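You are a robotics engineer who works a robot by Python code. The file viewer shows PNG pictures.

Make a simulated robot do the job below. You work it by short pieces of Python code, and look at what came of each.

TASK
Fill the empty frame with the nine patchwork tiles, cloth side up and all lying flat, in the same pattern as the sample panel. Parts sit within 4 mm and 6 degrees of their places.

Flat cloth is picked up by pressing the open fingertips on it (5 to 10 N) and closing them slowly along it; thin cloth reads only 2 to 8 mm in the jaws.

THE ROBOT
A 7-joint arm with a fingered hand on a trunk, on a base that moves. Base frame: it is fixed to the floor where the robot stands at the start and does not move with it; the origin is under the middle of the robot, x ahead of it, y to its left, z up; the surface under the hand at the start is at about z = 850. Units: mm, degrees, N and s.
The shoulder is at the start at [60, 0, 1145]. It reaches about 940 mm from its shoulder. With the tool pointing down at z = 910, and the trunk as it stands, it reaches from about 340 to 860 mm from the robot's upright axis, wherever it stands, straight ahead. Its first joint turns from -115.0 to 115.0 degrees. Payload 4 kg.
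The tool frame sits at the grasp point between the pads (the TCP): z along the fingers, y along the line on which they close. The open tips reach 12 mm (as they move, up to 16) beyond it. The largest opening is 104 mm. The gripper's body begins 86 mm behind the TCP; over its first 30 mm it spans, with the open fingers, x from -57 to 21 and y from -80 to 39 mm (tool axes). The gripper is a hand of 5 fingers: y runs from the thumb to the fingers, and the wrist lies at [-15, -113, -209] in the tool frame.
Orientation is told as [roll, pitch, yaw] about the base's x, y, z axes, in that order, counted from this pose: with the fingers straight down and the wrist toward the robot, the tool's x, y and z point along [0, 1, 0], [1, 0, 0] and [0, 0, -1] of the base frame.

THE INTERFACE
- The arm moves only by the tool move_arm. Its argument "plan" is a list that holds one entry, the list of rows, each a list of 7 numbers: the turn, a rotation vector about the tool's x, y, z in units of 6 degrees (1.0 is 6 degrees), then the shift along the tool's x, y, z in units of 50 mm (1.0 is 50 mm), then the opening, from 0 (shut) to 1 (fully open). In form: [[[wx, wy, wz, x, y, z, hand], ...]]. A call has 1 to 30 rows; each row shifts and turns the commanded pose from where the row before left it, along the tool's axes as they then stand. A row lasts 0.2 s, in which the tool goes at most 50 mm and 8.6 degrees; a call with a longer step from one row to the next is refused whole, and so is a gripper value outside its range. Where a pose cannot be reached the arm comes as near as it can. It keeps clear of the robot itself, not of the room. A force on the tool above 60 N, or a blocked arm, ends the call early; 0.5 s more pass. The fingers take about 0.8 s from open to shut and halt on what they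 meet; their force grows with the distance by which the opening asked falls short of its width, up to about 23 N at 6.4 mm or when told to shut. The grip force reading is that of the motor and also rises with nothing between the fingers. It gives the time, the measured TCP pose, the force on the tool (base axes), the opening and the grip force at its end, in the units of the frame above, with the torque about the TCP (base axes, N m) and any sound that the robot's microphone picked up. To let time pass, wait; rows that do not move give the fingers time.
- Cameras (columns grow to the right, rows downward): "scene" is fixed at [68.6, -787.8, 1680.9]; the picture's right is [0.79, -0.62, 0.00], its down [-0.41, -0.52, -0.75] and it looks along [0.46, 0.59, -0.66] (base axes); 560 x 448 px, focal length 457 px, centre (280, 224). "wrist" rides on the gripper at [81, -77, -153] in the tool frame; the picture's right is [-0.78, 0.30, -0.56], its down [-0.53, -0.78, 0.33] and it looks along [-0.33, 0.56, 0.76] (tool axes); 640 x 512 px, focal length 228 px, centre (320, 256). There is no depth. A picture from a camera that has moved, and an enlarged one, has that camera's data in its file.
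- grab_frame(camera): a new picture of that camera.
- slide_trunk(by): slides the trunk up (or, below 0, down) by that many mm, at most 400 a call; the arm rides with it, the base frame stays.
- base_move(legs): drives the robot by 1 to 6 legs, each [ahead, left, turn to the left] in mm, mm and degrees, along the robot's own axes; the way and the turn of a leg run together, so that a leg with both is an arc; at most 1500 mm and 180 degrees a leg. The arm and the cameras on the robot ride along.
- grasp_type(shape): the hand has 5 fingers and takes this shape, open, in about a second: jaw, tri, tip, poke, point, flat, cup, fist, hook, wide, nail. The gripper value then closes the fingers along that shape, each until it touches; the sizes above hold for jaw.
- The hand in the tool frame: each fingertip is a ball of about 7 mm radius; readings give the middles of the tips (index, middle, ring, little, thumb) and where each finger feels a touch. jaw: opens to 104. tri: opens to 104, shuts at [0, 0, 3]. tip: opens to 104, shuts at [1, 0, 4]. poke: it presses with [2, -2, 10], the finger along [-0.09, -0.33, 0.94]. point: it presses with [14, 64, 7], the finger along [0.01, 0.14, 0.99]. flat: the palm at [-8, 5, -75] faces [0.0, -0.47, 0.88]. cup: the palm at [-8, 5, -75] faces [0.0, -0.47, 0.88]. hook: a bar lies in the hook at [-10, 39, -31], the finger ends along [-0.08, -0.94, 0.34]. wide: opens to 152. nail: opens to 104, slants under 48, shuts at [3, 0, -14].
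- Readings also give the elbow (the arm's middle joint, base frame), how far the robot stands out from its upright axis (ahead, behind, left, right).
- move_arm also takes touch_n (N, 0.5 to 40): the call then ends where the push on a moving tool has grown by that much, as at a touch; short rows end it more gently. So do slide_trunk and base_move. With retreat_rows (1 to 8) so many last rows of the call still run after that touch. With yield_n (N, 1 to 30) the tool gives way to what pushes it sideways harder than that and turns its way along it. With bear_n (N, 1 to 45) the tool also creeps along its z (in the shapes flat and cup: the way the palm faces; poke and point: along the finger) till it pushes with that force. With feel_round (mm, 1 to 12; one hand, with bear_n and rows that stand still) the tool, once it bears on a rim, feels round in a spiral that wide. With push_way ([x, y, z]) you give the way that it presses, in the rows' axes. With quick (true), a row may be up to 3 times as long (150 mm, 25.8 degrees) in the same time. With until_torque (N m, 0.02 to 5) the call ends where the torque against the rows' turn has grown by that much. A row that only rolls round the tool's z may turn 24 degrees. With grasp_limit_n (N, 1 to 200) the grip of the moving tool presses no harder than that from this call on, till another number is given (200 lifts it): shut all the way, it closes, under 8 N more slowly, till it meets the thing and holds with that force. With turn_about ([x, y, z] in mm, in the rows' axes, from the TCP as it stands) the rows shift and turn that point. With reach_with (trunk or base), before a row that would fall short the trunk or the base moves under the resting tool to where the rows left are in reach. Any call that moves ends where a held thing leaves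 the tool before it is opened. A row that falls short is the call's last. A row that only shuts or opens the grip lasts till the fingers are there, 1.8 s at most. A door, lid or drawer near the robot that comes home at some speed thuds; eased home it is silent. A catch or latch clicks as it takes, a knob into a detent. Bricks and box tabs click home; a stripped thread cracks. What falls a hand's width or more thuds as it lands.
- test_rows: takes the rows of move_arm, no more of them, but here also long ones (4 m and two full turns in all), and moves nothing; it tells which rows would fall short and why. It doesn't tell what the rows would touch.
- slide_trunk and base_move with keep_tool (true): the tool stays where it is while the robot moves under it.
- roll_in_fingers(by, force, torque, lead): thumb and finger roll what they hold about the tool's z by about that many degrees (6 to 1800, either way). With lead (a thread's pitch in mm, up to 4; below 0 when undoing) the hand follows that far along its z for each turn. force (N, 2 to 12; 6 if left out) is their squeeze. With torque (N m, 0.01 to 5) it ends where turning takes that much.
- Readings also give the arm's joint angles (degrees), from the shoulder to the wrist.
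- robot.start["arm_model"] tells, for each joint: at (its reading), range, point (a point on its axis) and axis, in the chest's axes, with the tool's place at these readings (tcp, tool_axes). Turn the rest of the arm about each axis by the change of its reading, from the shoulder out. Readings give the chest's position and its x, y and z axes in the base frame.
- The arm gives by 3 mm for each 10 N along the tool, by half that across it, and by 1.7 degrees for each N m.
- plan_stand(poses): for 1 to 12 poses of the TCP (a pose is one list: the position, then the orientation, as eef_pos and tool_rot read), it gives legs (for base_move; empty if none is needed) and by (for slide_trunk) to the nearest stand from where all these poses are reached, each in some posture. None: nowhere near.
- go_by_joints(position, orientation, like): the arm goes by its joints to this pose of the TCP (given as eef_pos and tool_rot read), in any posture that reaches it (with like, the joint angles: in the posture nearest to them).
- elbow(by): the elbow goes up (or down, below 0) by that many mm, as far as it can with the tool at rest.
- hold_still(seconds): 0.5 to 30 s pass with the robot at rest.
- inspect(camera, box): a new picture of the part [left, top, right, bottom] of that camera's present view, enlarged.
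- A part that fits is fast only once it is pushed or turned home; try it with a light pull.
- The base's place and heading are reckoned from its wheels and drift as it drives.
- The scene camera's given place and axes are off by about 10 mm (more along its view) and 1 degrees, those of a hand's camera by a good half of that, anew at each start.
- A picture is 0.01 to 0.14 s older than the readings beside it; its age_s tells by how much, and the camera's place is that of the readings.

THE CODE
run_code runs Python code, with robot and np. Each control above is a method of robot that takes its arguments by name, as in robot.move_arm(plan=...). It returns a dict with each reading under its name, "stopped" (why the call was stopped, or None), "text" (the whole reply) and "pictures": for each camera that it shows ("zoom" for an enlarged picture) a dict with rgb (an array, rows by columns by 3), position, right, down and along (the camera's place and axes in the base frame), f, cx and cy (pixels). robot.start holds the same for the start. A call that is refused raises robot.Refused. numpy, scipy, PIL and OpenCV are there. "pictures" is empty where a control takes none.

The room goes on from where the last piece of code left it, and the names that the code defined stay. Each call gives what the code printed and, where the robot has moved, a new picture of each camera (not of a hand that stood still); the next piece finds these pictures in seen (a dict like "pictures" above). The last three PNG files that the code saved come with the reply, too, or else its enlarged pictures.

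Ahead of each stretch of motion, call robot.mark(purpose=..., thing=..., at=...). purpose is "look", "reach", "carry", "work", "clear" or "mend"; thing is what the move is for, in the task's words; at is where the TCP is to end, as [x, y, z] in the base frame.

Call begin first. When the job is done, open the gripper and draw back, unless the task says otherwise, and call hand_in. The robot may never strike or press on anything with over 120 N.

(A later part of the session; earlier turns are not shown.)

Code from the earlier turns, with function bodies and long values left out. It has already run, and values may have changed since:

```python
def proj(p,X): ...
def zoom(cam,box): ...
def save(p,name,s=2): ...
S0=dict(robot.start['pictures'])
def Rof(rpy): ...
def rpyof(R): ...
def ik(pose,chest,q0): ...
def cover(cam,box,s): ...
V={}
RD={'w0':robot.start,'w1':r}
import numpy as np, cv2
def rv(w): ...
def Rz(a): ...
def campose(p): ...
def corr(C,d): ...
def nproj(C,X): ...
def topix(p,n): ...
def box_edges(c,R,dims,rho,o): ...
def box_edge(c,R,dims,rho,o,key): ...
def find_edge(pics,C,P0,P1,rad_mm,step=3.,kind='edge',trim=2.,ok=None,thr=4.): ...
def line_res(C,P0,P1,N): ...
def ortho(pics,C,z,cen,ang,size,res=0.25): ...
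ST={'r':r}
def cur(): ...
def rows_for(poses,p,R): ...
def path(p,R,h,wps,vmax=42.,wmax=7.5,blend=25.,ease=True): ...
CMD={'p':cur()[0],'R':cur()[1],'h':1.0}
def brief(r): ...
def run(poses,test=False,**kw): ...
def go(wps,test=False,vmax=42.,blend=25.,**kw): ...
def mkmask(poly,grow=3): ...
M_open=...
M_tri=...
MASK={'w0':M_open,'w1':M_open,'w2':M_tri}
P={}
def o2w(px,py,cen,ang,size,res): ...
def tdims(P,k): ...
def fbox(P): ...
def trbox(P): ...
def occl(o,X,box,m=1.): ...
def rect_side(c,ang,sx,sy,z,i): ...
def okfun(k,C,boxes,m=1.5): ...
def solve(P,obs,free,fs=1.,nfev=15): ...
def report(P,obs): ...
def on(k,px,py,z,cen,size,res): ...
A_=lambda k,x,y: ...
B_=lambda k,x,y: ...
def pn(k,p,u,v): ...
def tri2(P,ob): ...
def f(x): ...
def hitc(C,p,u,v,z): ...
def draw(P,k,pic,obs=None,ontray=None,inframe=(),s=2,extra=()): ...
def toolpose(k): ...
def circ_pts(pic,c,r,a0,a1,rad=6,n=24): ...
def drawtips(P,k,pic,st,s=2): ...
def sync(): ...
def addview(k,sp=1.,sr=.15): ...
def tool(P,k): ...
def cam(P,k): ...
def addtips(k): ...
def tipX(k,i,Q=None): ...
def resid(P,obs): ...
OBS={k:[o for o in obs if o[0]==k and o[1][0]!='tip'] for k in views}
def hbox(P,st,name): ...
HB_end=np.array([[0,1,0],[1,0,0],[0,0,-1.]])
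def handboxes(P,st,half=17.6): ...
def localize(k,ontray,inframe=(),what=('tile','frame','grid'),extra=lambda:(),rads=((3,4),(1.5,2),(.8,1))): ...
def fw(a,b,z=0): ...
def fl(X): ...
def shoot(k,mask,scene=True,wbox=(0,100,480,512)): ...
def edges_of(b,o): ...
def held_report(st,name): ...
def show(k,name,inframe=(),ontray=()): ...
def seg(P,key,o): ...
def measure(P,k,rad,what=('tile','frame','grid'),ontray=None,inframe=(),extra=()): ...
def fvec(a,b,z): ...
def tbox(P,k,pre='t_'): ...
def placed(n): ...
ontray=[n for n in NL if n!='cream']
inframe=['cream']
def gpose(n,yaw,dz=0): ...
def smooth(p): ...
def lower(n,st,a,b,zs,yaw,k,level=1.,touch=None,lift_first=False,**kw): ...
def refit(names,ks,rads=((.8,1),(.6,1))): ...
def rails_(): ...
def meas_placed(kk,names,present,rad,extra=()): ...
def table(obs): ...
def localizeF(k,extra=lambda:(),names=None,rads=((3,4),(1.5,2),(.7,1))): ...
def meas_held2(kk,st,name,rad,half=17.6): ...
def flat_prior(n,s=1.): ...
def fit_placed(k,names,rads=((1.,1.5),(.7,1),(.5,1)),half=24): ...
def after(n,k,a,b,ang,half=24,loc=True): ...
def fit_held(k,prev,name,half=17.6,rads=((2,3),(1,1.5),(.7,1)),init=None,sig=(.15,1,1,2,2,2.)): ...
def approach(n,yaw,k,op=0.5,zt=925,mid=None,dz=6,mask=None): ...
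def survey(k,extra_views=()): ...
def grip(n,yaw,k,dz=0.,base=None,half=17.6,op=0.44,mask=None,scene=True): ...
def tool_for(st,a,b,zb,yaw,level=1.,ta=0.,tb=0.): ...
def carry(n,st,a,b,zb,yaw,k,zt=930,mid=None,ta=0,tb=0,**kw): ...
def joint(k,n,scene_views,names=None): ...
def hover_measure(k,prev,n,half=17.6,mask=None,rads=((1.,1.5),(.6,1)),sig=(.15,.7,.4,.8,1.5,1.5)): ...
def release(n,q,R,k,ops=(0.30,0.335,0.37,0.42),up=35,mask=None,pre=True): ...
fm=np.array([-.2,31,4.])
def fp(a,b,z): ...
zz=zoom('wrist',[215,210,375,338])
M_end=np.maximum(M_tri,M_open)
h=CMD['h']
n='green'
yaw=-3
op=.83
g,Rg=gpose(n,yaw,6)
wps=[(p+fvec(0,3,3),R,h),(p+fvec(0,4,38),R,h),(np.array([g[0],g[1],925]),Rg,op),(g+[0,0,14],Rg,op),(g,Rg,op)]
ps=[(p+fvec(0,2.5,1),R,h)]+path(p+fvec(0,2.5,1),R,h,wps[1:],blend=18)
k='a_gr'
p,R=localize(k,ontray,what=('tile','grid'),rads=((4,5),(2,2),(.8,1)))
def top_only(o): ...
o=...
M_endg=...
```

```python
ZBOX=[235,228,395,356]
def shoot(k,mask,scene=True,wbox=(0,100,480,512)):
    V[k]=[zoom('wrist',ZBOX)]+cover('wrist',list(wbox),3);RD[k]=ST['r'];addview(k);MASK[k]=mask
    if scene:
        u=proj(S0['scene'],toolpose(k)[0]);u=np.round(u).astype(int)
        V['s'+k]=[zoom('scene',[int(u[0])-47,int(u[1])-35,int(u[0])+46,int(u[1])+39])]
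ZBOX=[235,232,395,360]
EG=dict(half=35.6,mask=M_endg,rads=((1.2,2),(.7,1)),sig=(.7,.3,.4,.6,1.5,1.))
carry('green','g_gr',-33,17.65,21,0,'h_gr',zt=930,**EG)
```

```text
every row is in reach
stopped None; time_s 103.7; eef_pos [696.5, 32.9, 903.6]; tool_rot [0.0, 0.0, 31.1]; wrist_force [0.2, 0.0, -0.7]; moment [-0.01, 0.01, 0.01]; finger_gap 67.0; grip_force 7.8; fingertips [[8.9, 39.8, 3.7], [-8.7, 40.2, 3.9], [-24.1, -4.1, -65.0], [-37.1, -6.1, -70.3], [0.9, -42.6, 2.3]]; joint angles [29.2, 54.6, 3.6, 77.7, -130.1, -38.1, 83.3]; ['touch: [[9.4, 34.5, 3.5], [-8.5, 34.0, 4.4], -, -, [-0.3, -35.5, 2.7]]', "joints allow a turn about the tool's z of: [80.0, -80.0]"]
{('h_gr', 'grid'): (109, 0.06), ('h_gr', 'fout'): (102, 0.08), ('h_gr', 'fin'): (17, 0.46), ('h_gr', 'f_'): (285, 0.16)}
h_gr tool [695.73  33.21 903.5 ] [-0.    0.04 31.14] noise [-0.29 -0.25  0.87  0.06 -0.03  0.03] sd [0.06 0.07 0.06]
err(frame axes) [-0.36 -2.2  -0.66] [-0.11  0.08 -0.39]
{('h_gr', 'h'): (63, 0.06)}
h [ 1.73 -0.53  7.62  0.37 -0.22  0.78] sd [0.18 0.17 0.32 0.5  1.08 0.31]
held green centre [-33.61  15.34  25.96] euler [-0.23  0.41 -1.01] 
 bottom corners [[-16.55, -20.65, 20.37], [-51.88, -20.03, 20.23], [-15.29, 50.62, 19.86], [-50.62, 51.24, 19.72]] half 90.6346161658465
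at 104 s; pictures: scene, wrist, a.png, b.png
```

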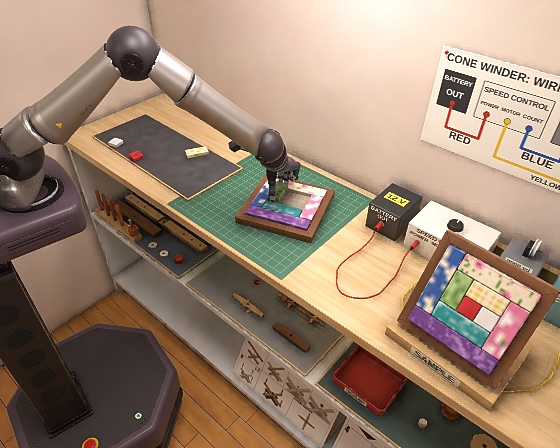

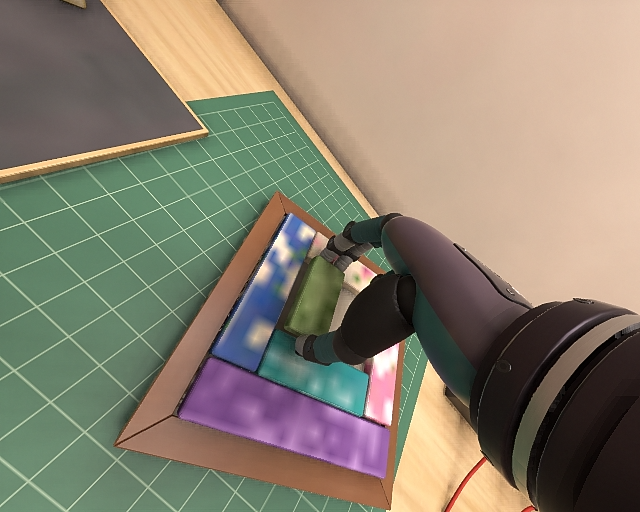

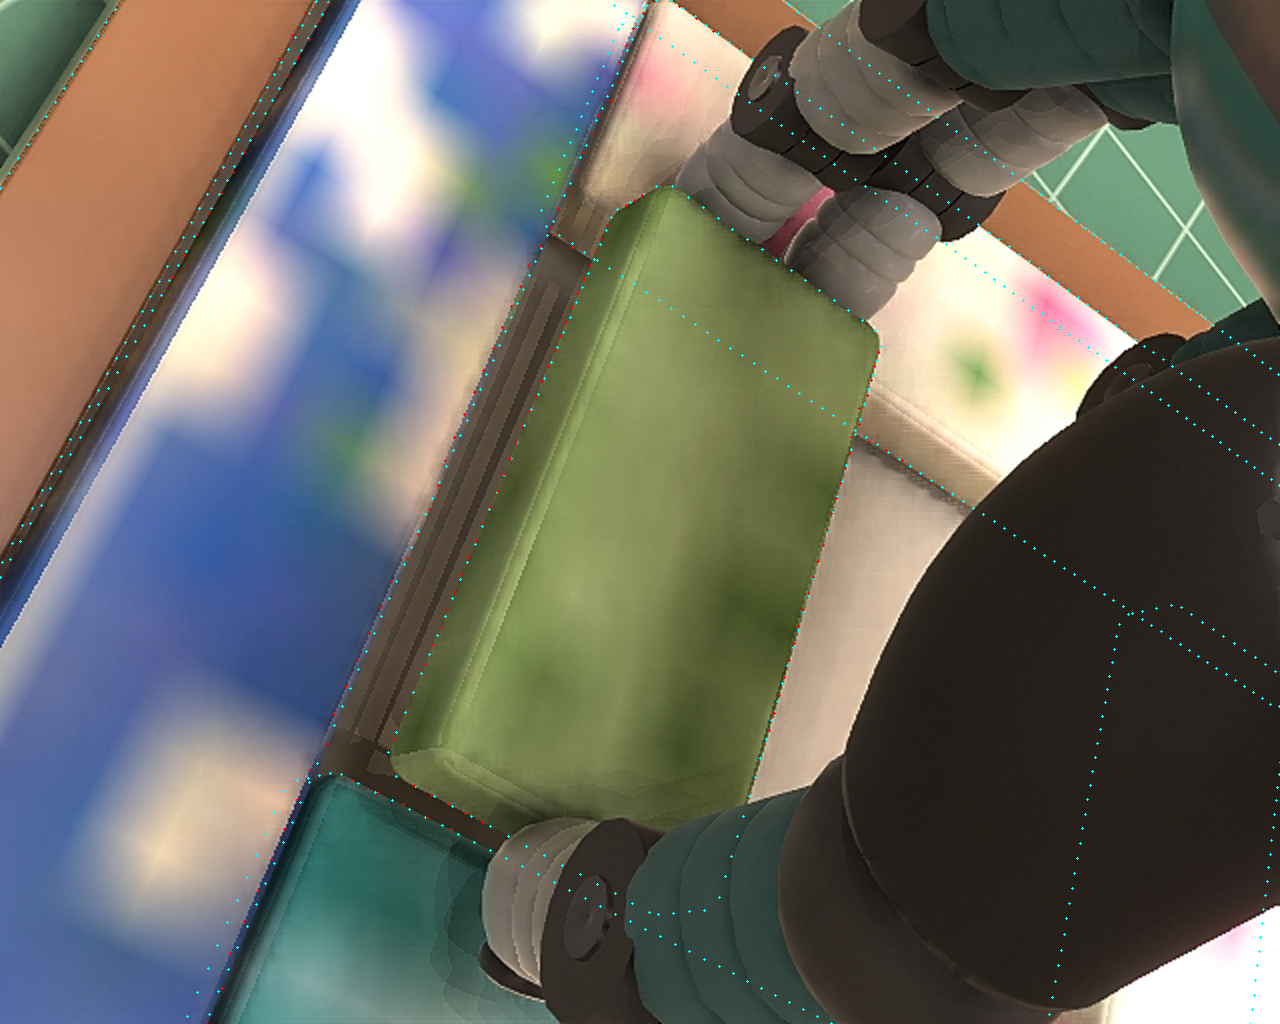

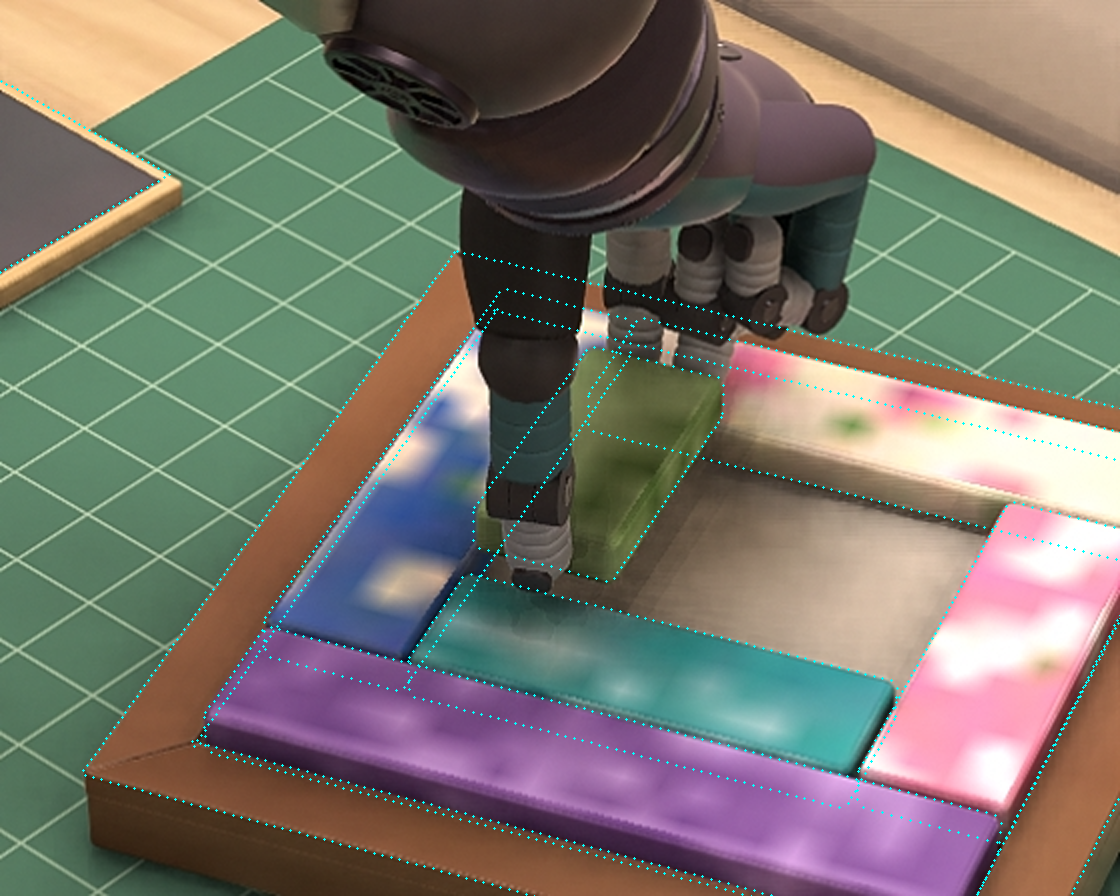

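```python
st='h_gr';P['h_'+st]=np.array([1.6,-.5,7.5,.2,-.2,.7])
poses=[(*tool_for(st,a,b,z,0,1),0) for a,b,z in [(-33.3,17.0,19),(-33.3,17.65,17),(-33.3,17.65,15),(-33.5,17.65,13.4),(-34.8,17.65,12.9),(-36.2,17.65,12.9),(-37.5,17.65,12.9)]]
robot.mark(purpose='carry',thing='green tile',at=poses[-1][0].tolist())
run(poses,touch_n=3.5)
hover_measure('i_gr',st,'green',**EG)
```

```text
stopped None; time_s 105.4; eef_pos [694.5, 38.3, 897.1]; tool_rot [0.2, -0.5, 32.2]; wrist_force [0.6, -0.4, 0.3]; moment [0.02, 0.02, -0.02]; finger_gap 67.0; grip_force 8.4; fingertips [[8.9, 39.8, 3.7], [-8.7, 40.2, 3.9], [-24.1, -4.1, -65.0], [-37.1, -6.1, -70.3], [0.1, -41.8, 3.7]]; joint angles [29.4, 55.2, 4.3, 77.8, -129.5, -38.1, 81.6]; ['touch: [[8.2, 35.6, 4.4], [-8.1, 34.8, 5.0], -, -, [-0.3, -35.8, 3.2]]', "joints allow a turn about the tool's z of: [80.0, -90.0]"]
{('i_gr', 'grid'): (107, 0.06), ('i_gr', 'fout'): (87, 0.09), ('i_gr', 'fin'): (17, 0.44), ('i_gr', 'f_'): (251, 0.19)}
i_gr tool [695.31  38.53 897.46] [ 0.21 -0.42 32.24] noise [-0.92  0.43 -0.34  0.09 -0.06  0.03] sd [0.06 0.07 0.06]
err(frame axes) [-0.76  0.13  1.24] [ 0.01 -0.22  0.17]
{('i_gr', 'h'): (43, 0.07)}
h [ 1.72 -0.52  7.64  0.52 -0.4   0.91] sd [0.24 0.17 0.32 0.49 1.23 0.44]
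held green centre [-38.38  17.78  19.91] euler [-0.18  0.1  -0.05] 
 bottom corners [[-20.72, -17.88, 14.11], [-56.06, -17.85, 14.0], [-20.66, 53.4, 13.99], [-56.0, 53.43, 13.88]] half 90.6346161658465
at 105 s; pictures: scene, wrist, a.png, b.png
```

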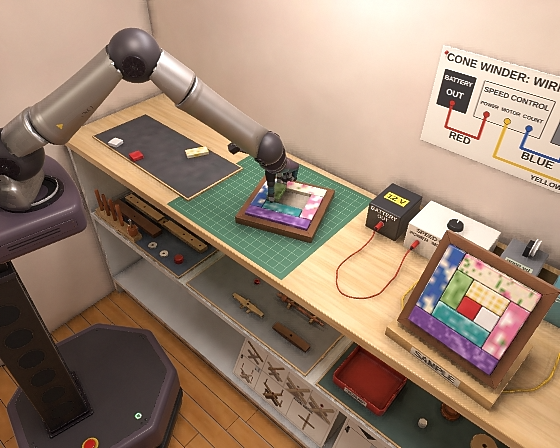

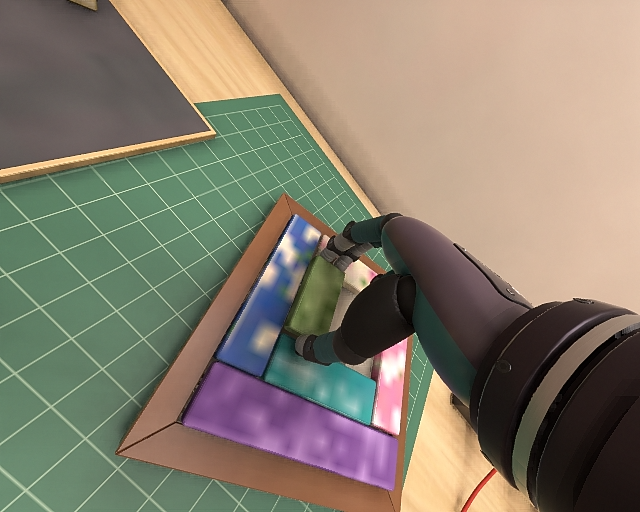

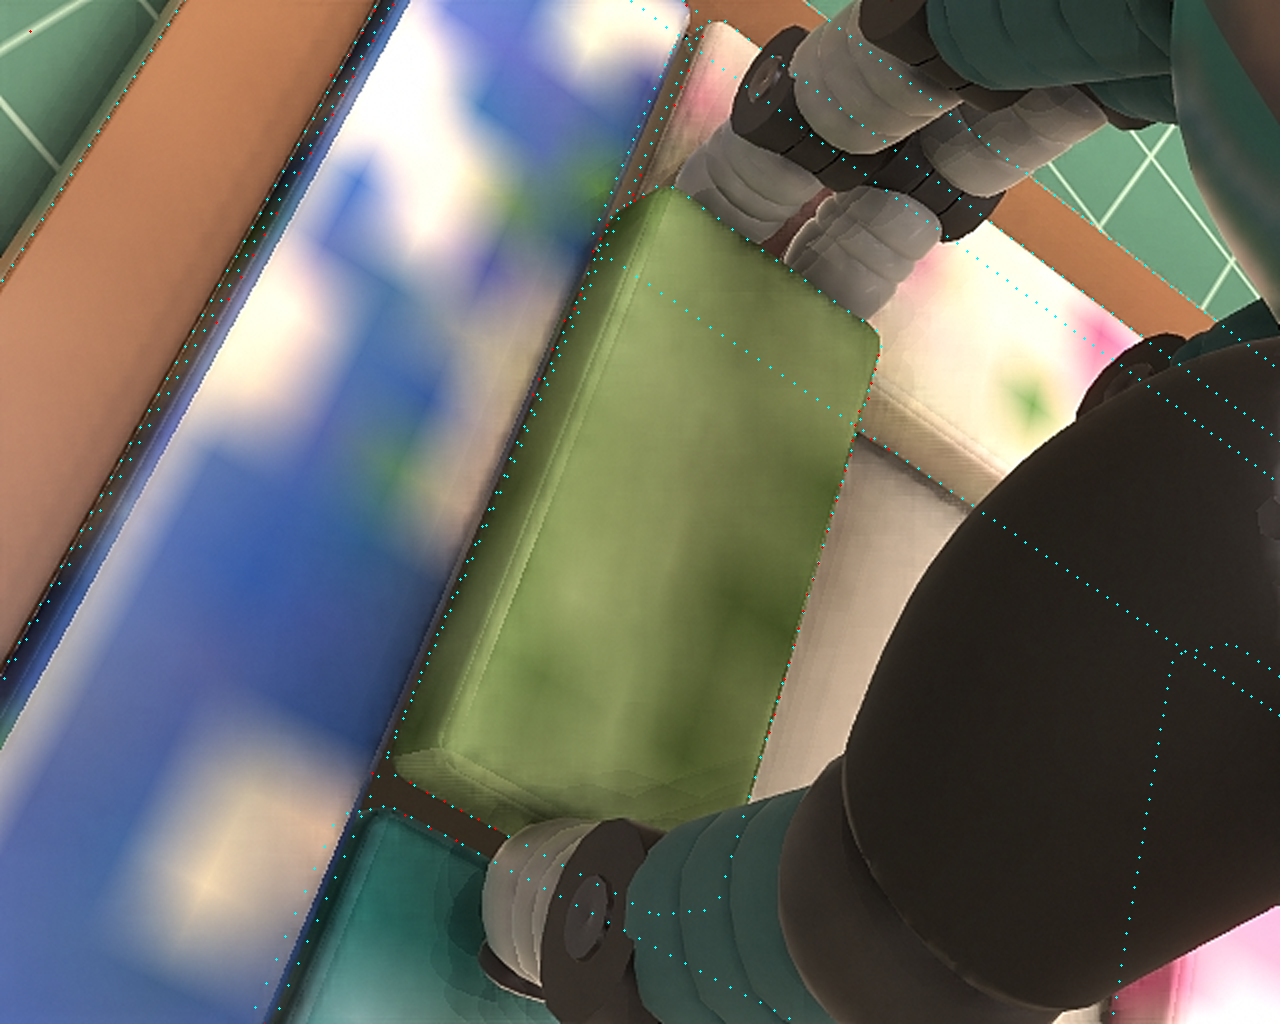

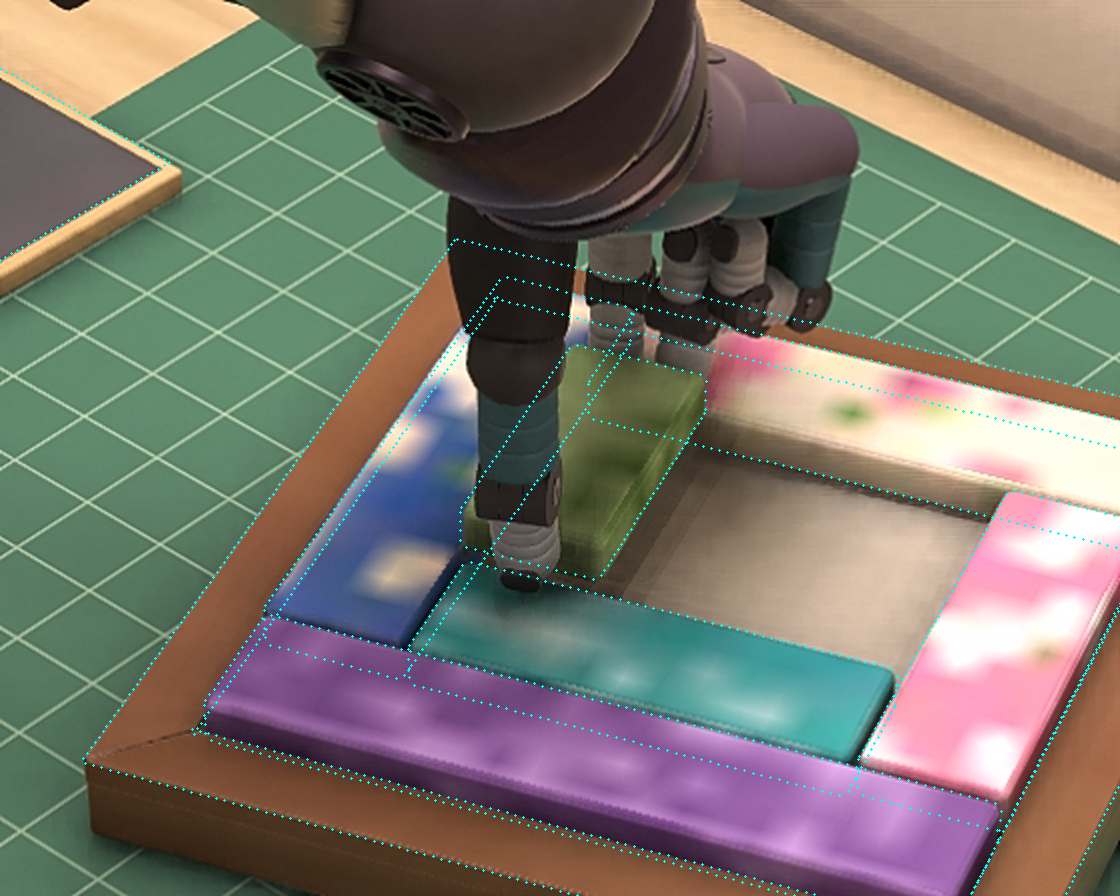

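```python
def handboxes(P,st,half=17.6):
    p,R=tool(P,st);out=[]
    for lo_,hi_ in [((-10,-half-18,-15),(10,-half+2,13)),((-12,-half-32,-130),(12,-half-4,-15)),((-17,half-2,-15),(17,half+20,12)),((-18,half+2,-130),(18,half+40,-15)),((-46,-15,-130),(-18,45,-38)),((-55,-120,-220),(22,40,-78))]:
        lo_,hi_=np.array(lo_,float),np.array(hi_,float);out.append((p+R@((lo_+hi_)/2),R,hi_-lo_))
    return out
P['f_blue'][:3]=[*fw(-72.7,17.3)[:2],P['frame'][2]-0.15]
p,R=CMD['p'],CMD['R']
q=p+fvec(1.3,0,-1.5)
robot.mark(purpose='carry',thing='green tile',at=q.tolist())
run([(p+fvec(1.3,0,0),R,0),(p+fvec(1.3,0,-.7),R,0),(q,R,0)])
hover_measure('j_gr','i_gr','green',**EG);table(OBS['hj_gr'])
```

```text
stopped None; time_s 106.3; eef_pos [696.7, 37.7, 895.9]; tool_rot [0.3, -0.5, 32.2]; wrist_force [-0.9, 0.9, 3.0]; moment [-0.02, 0.02, 0.0]; finger_gap 66.9; grip_force 8.6; fingertips [[8.9, 39.8, 3.7], [-8.7, 40.2, 3.9], [-24.1, -4.1, -65.0], [-37.1, -6.1, -70.3], [0.8, -41.8, 2.4]]; joint angles [29.4, 55.6, 4.2, 77.3, -129.5, -38.3, 81.6]; ['touch: [[8.8, 35.3, 4.1], [-8.6, 36.9, 5.2], -, -, [0.8, -37.8, 4.3]]', "joints allow a turn about the tool's z of: [80.0, -90.0]"]
{('j_gr', 'grid'): (105, 0.06), ('j_gr', 'fout'): (85, 0.09), ('j_gr', 'fin'): (8, 0.26), ('j_gr', 'f_'): (273, 0.14)}
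j_gr tool [696.4   37.48 896.1 ] [ 0.32 -0.42 32.3 ] noise [ 0.63 -0.31  0.43  0.02  0.08 -0.01] sd [0.06 0.06 0.07]
err(frame axes) [0.16 0.39 0.13] [0.11 0.   0.06]
{('j_gr', 'h'): (63, 0.12), ('sj_gr', 'h'): (12, 0.07)}
h [ 1.59 -0.49  7.86  0.44  0.83  0.69] sd [0.12 0.15 0.25 0.44 1.04 0.28]
held green centre [-36.81  18.2   18.33] euler [1.15 0.03 0.25] 
 bottom corners [[-19.11, -17.37, 12.07], [-54.44, -17.52, 12.78], [-19.42, 53.91, 12.04], [-54.75, 53.76, 12.75]] half 90.6346161658465
j_gr ('h', 'j_gr', 'green', (0, -1, 1)) 25 0.03 0.12
j_gr ('h', 'j_gr', 'green', (0, 1, -1)) 30 0.06 0.29
sj_gr ('h', 'j_gr', 'green', (0, -1, -1)) 10 -0.02 0.06
at 106 s; pictures: scene, wrist, a.png, b.png
```

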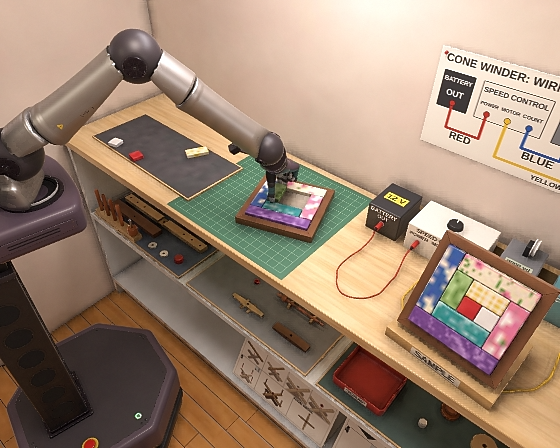

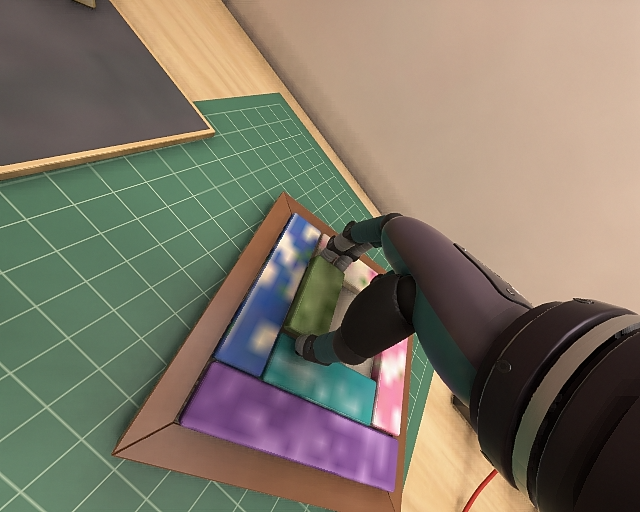

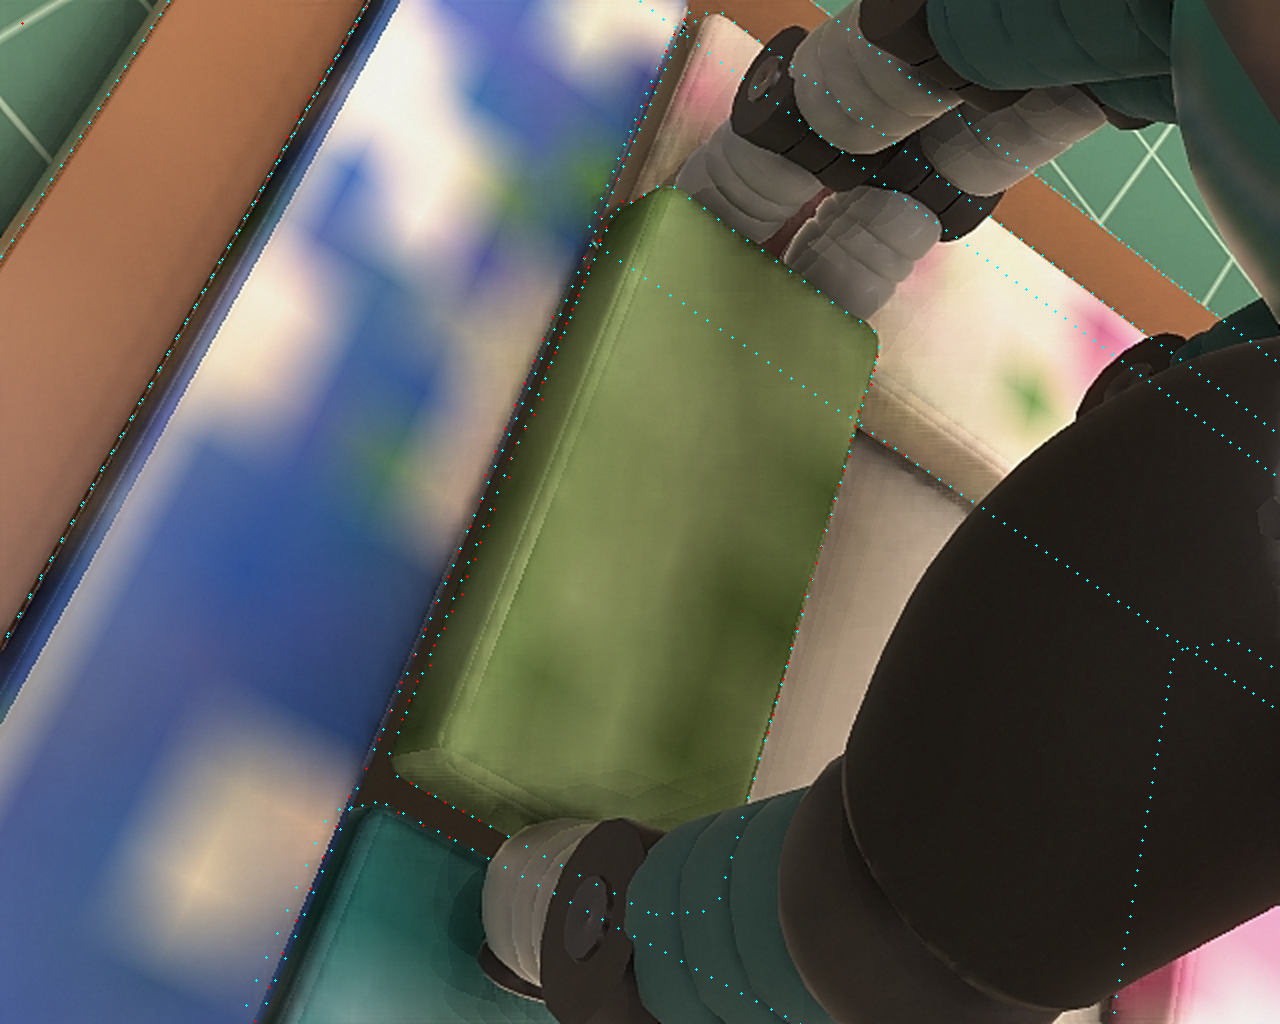

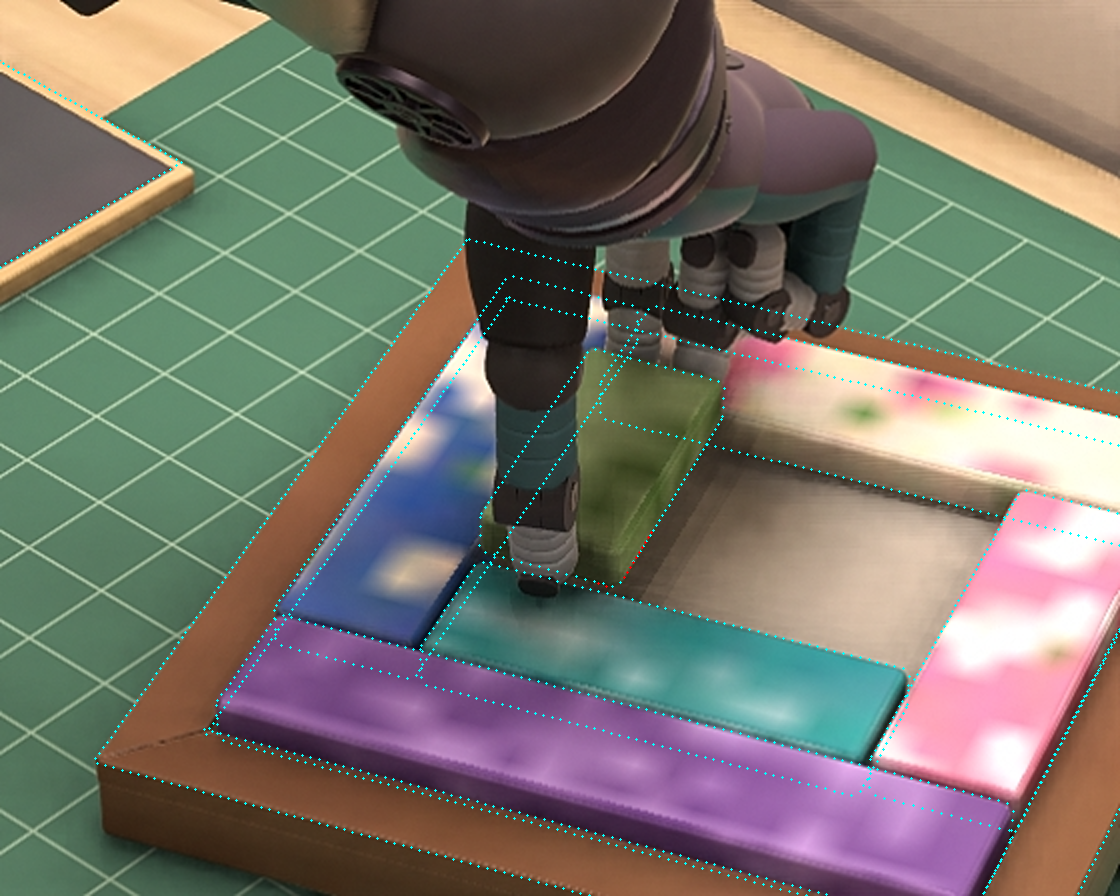

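```python
q=CMD['p']+fvec(0,0,0.9)
release('green',q,CMD['R'],'r_gr',ops=(0.64,0.675,0.71,0.76),mask=M_end,pre=False)
def after(n,k,a,b,ang,half=24,loc=True):
    P['f_'+n]=np.array([*fw(a,b)[:2],P['frame'][2]+ang,1.55,0,0]);old=[m for m in inframe if m!=n]
    if n not in inframe: inframe.append(n)
    if loc:
        p,R=localizeF(k,names=old);print('err',fl(p)-fl(CMD['p']))
        CMD['p'],CMD['R']=p,R
    flat_prior(n,1.5);fit_placed(k,[n],half=half,rads=((1.8,2),(1,1),(.6,1)))
    show(k,None,inframe)
after('green','r_gr',-36.7,18.0,0,half=41);table(OBS['hr_gr'])
```

```text
stopped None; time_s 108.7; eef_pos [696.0, 38.0, 930.5]; tool_rot [0.3, -0.5, 32.2]; wrist_force [0.3, 0.5, -0.4]; moment [0.0, -0.01, 0.01]; finger_gap 82.7; grip_force 0.2; fingertips [[8.4, 47.3, 4.0], [-8.5, 47.2, 3.9], [-25.1, -6.3, -55.8], [-36.2, -8.6, -62.8], [0.7, -49.6, 3.5]]; joint angles [28.0, 51.7, 2.0, 77.8, -130.2, -41.3, 84.7]; ["joints allow a turn about the tool's z of: [80.0, -90.0]"]
{('r_gr', 'grid'): (115, 0.08), ('r_gr', 'fout'): (105, 0.12), ('r_gr', 'fin'): (8, 0.25), ('r_gr', 'f_'): (277, 0.18)}
r_gr tool [696.44  37.57 930.75] [ 0.31 -0.38 32.25] noise [-0.62 -0.72 -0.01  0.05  0.09  0.08] sd [0.08 0.08 0.07]
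err [-0.05  0.08 -1.25]
{('r_gr', 'f_'): (8, 0.06), ('sr_gr', 'f_'): (34, 0.24)}
green centre [-37.07  17.16] ang -0.79 a[-55.22 -18.91] b[-18.72 53.03] corners [[-19.9, -18.7, 1.5], [-55.2, -18.2, 1.5], [-18.9, 52.5, 1.5], [-54.2, 53.0, 1.5]] sd [0.19 0.27 0.57 0.19 0.15 0.1 ]
r_gr ('f_', 'green', (1, 1, 1)) 8 0.0 0.06
sr_gr ('f_', 'green', (0, -1, -1)) 18 -0.24 0.3
sr_gr ('f_', 'green', (0, 1, 1)) 6 0.87 0.41
sr_gr ('f_', 'green', (1, 1, 1)) 10 0.08 0.35
at 109 s; pictures: scene, wrist, a.png, b.png
```

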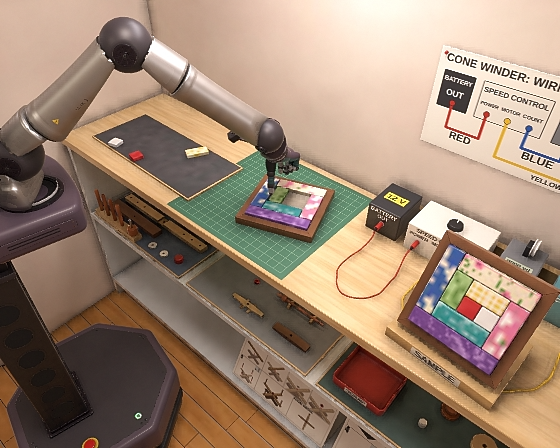

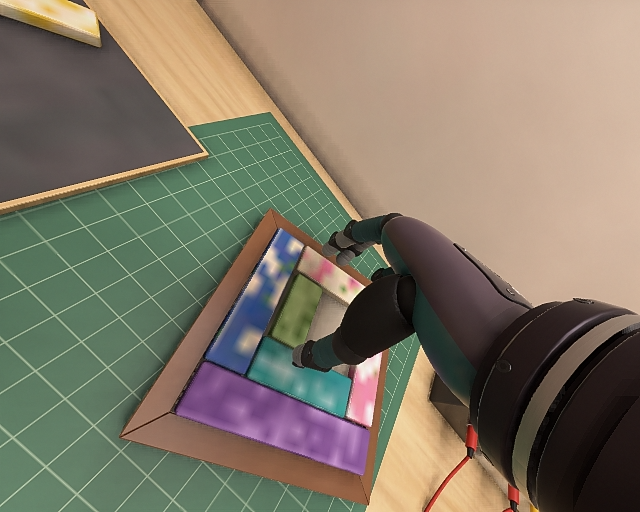

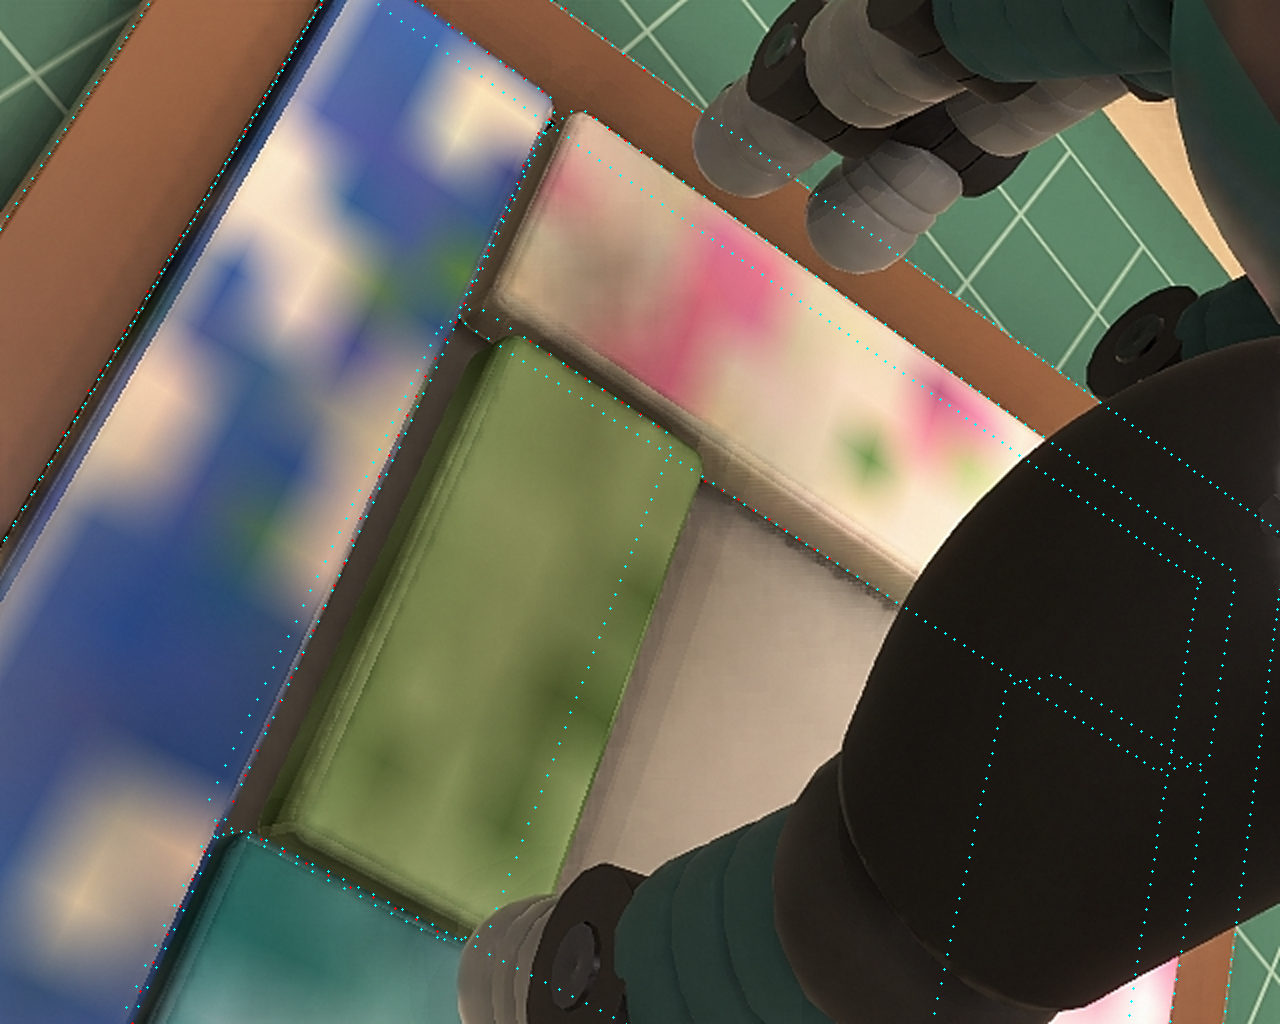

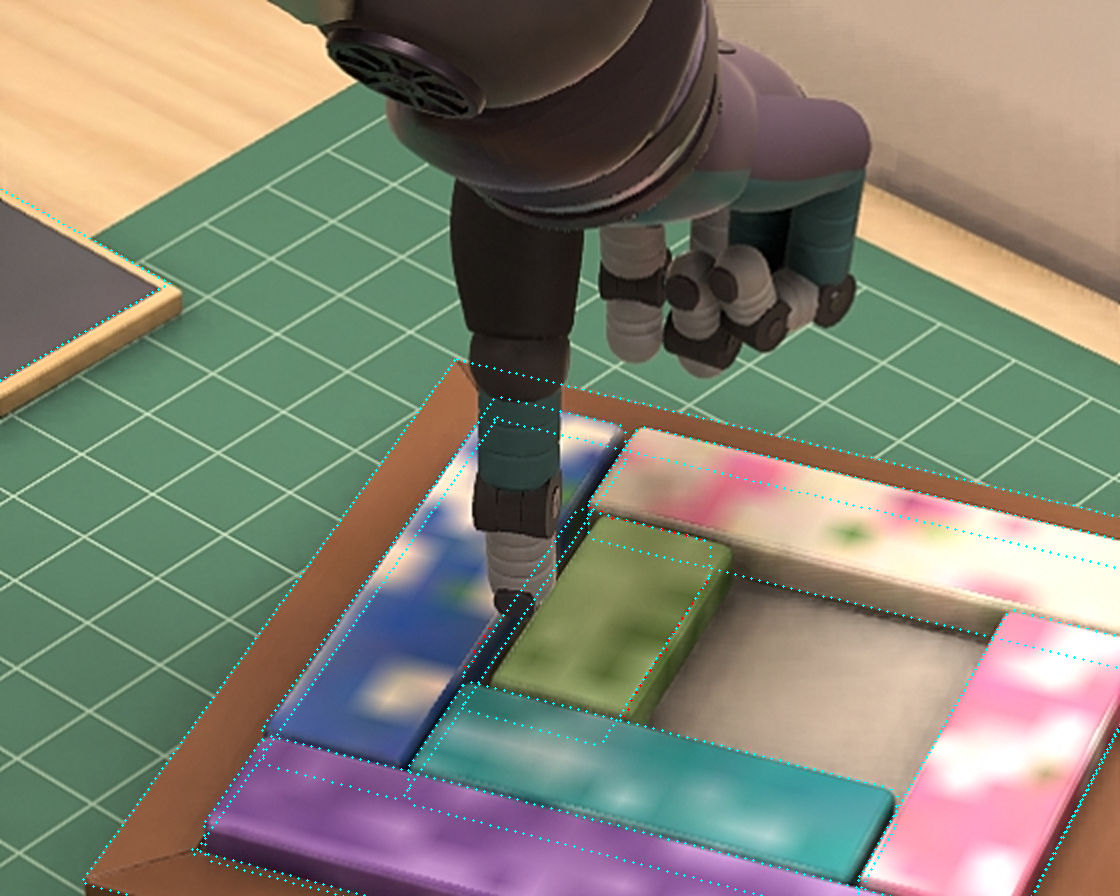

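```python
after('green','r_gr',-31.5,17.3,0,half=41,loc=False)
print(placed('green'))
```

```text
{('r_gr', 'f_'): (45, 0.07), ('sr_gr', 'f_'): (38, 0.18)}
green centre [-30.79  17.1 ] ang -0.21 a[-48.59 -12.99] b[-18.60 52.80] corners [[-13.3, -18.6, 1.4], [-48.6, -18.5, 1.4], [-13.0, 52.7, 1.4], [-48.3, 52.8, 1.4]] sd [0.17 0.12 0.27 0.16 0.15 0.1 ]
centre [-30.79  17.1 ] ang -0.21 a[-48.59 -12.99] b[-18.60 52.80] corners [[-13.3, -18.6, 1.4], [-48.6, -18.5, 1.4], [-13.0, 52.7, 1.4], [-48.3, 52.8, 1.4]]
at 109 s; pictures: a.png, b.png
```

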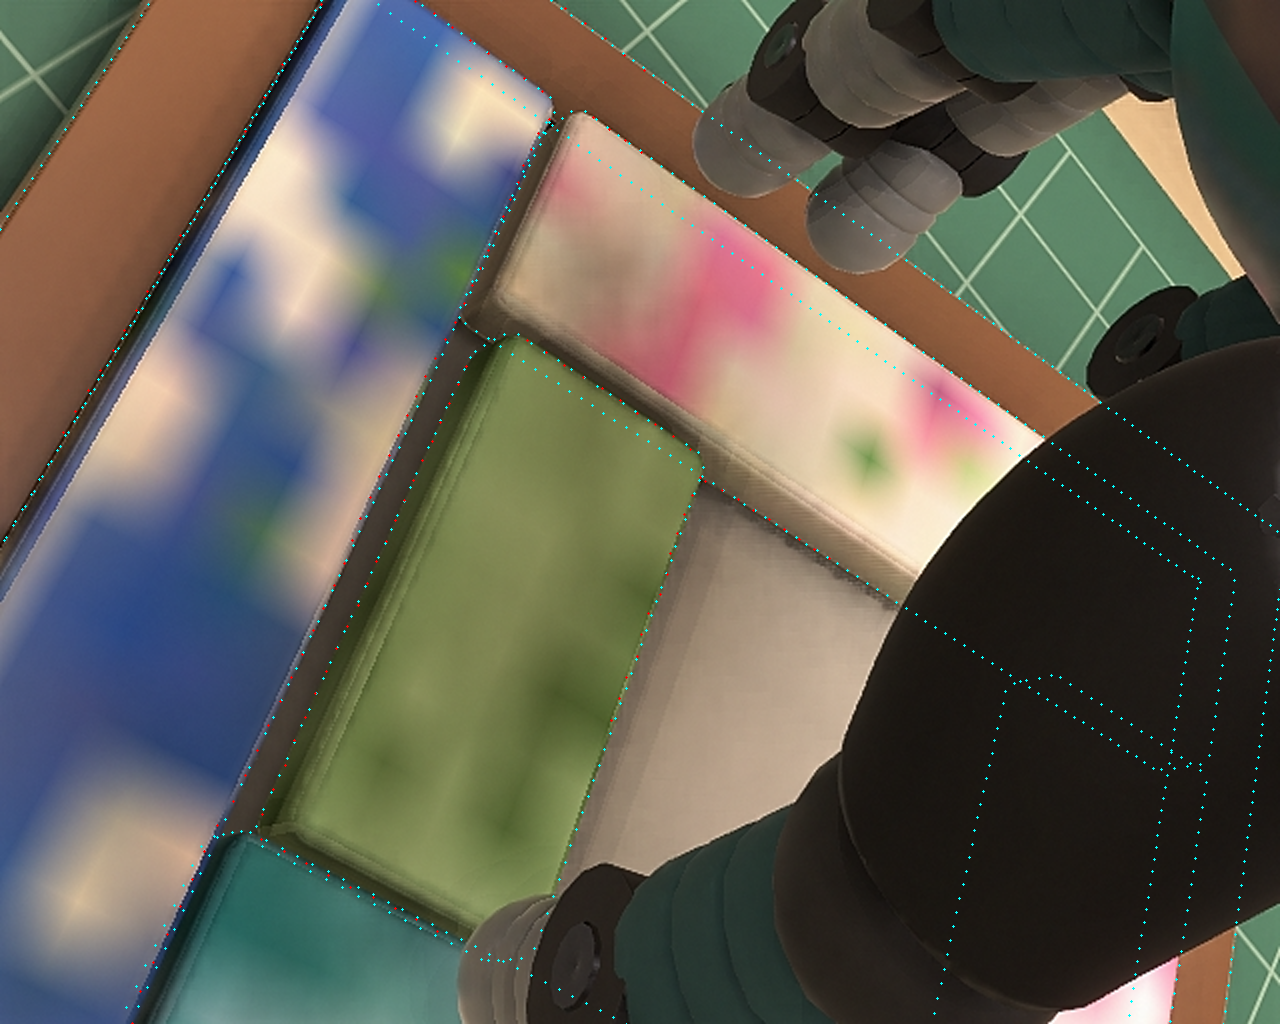

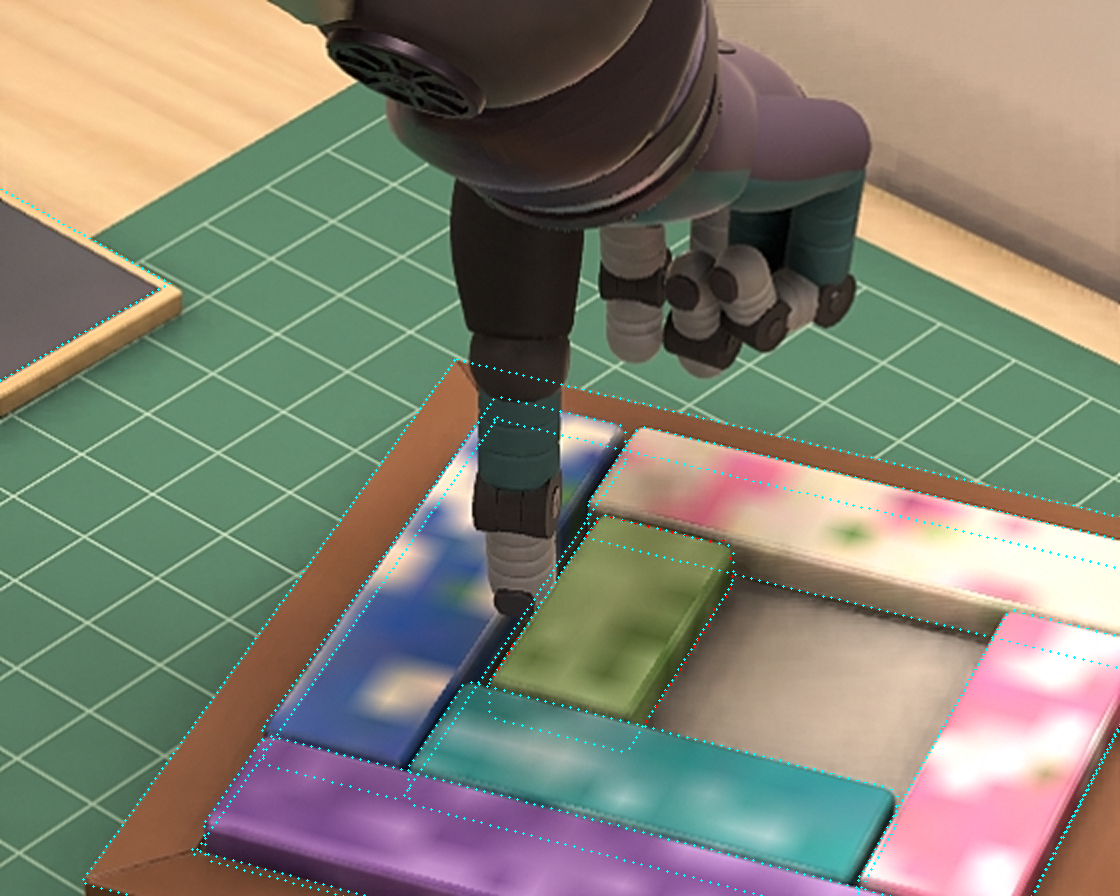

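```python
Rp=Rof([0,0,P['frame'][2]])
q=fw(7.0,7.5,885.3)
wps=[(fw(-5,10,922),Rp,0.25),(fw(7,7.5,908),Rp,0.05),(fw(7,7.5,896),Rp,0.05),(q,Rp,0.05)]
poses=[(fw(-29,16.5,930),Rp,0.55),(fw(-14,12.5,927),Rp,0.3),(fw(0,9,920),Rp,0.1),(fw(6,7.7,910),Rp,0.05),(fw(7,7.5,899),Rp,0.05),(fw(7,7.5,891),Rp,0.05),(fw(7,7.5,887),Rp,0.05)]
print(fl(CMD['p']))
print(run(poses,test=True))
robot.mark(purpose='mend',thing='green tile',at=q.tolist())
r=run(poses)
print(r['text'])
shoot('m_gr',M_tri,wbox=(0,60,480,512))
p,R=localizeF('m_gr');print('err',fl(p)-fl(CMD['p']),fl(p));CMD['p'],CMD['R']=p,R
show('m_gr',None,inframe)
```

```text
[-35.23  18.74  60.84]
every row is in reach
fingertips at the last pose, as now bent (base frame): [[745.0, 29.0, 883.0], [754.0, 14.0, 883.0], [716.0, -29.0, 943.0], [720.0, -39.0, 949.0], [666.0, -30.0, 884.0]]
stopped None; time_s 110.7; eef_pos [709.2, -5.2, 885.1]; tool_rot [0.2, 0.1, 31.4]; wrist_force [0.1, 0.3, -0.3]; moment [-0.03, 0.02, -0.01]; finger_gap 4.7; grip_force 0.1; fingertips [[7.5, 9.0, 4.3], [-8.3, 8.7, 4.8], [-24.7, -7.1, -55.6], [-35.5, -8.4, -61.0], [0.3, -10.5, 2.4]]; joint angles [30.9, 60.6, 2.1, 68.8, -131.6, -42.4, 83.8]; ["joints allow a turn about the tool's z of: [80.0, -60.0]"]
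time_s: 110.7
eef_pos: [709.2, -5.2, 885.1]
tool_rot: [0.2, 0.1, 31.4]
wrist_force: [0.1, 0.3, -0.3]
moment: [-0.03, 0.02, -0.01]
finger_gap: 4.7
grip_force: 0.1
shape: tri
fingertips: [[7.5, 9.0, 4.3], [-8.3, 8.7, 4.8], [-24.7, -7.1, -55.6], [-35.5, -8.4, -61.0], [0.3, -10.5, 2.4]]
joint angles: [30.9, 60.6, 2.1, 68.8, -131.6, -42.4, 83.8]
elbow: [380.5, 51.0, 1320.2]
joints allow a turn about the tool's z of: [80.0, -60.0]
trunk travel left (down, up): [-725.0, 265.0]
robot x, y, heading: [61.7, 209.0, -0.3]
stands out: [703.0, 276.0, 276.0, 345.0]
chest position: [61.3, 210.6, 1146.6]
chest axes: [[1.0, -0.0039, -0.0019], [0.0039, 1.0, 0.0004], [0.0019, -0.0005, 1.0]]
{('m_gr', 'grid'): (100, 0.06), ('m_gr', 'fout'): (52, 0.13), ('m_gr', 'f_'): (318, 0.1)}
m_gr tool [709.08  -5.11 886.  ] [ 0.21  0.16 31.41] noise [ 0.26 -0.74  0.68  0.08 -0.01  0.06] sd [0.06 0.05 0.07]
err [ 0.78 -0.18 -1.  ] [ 7.78  7.32 16.09]
at 111 s; pictures: scene, wrist, a.png, b.png
```

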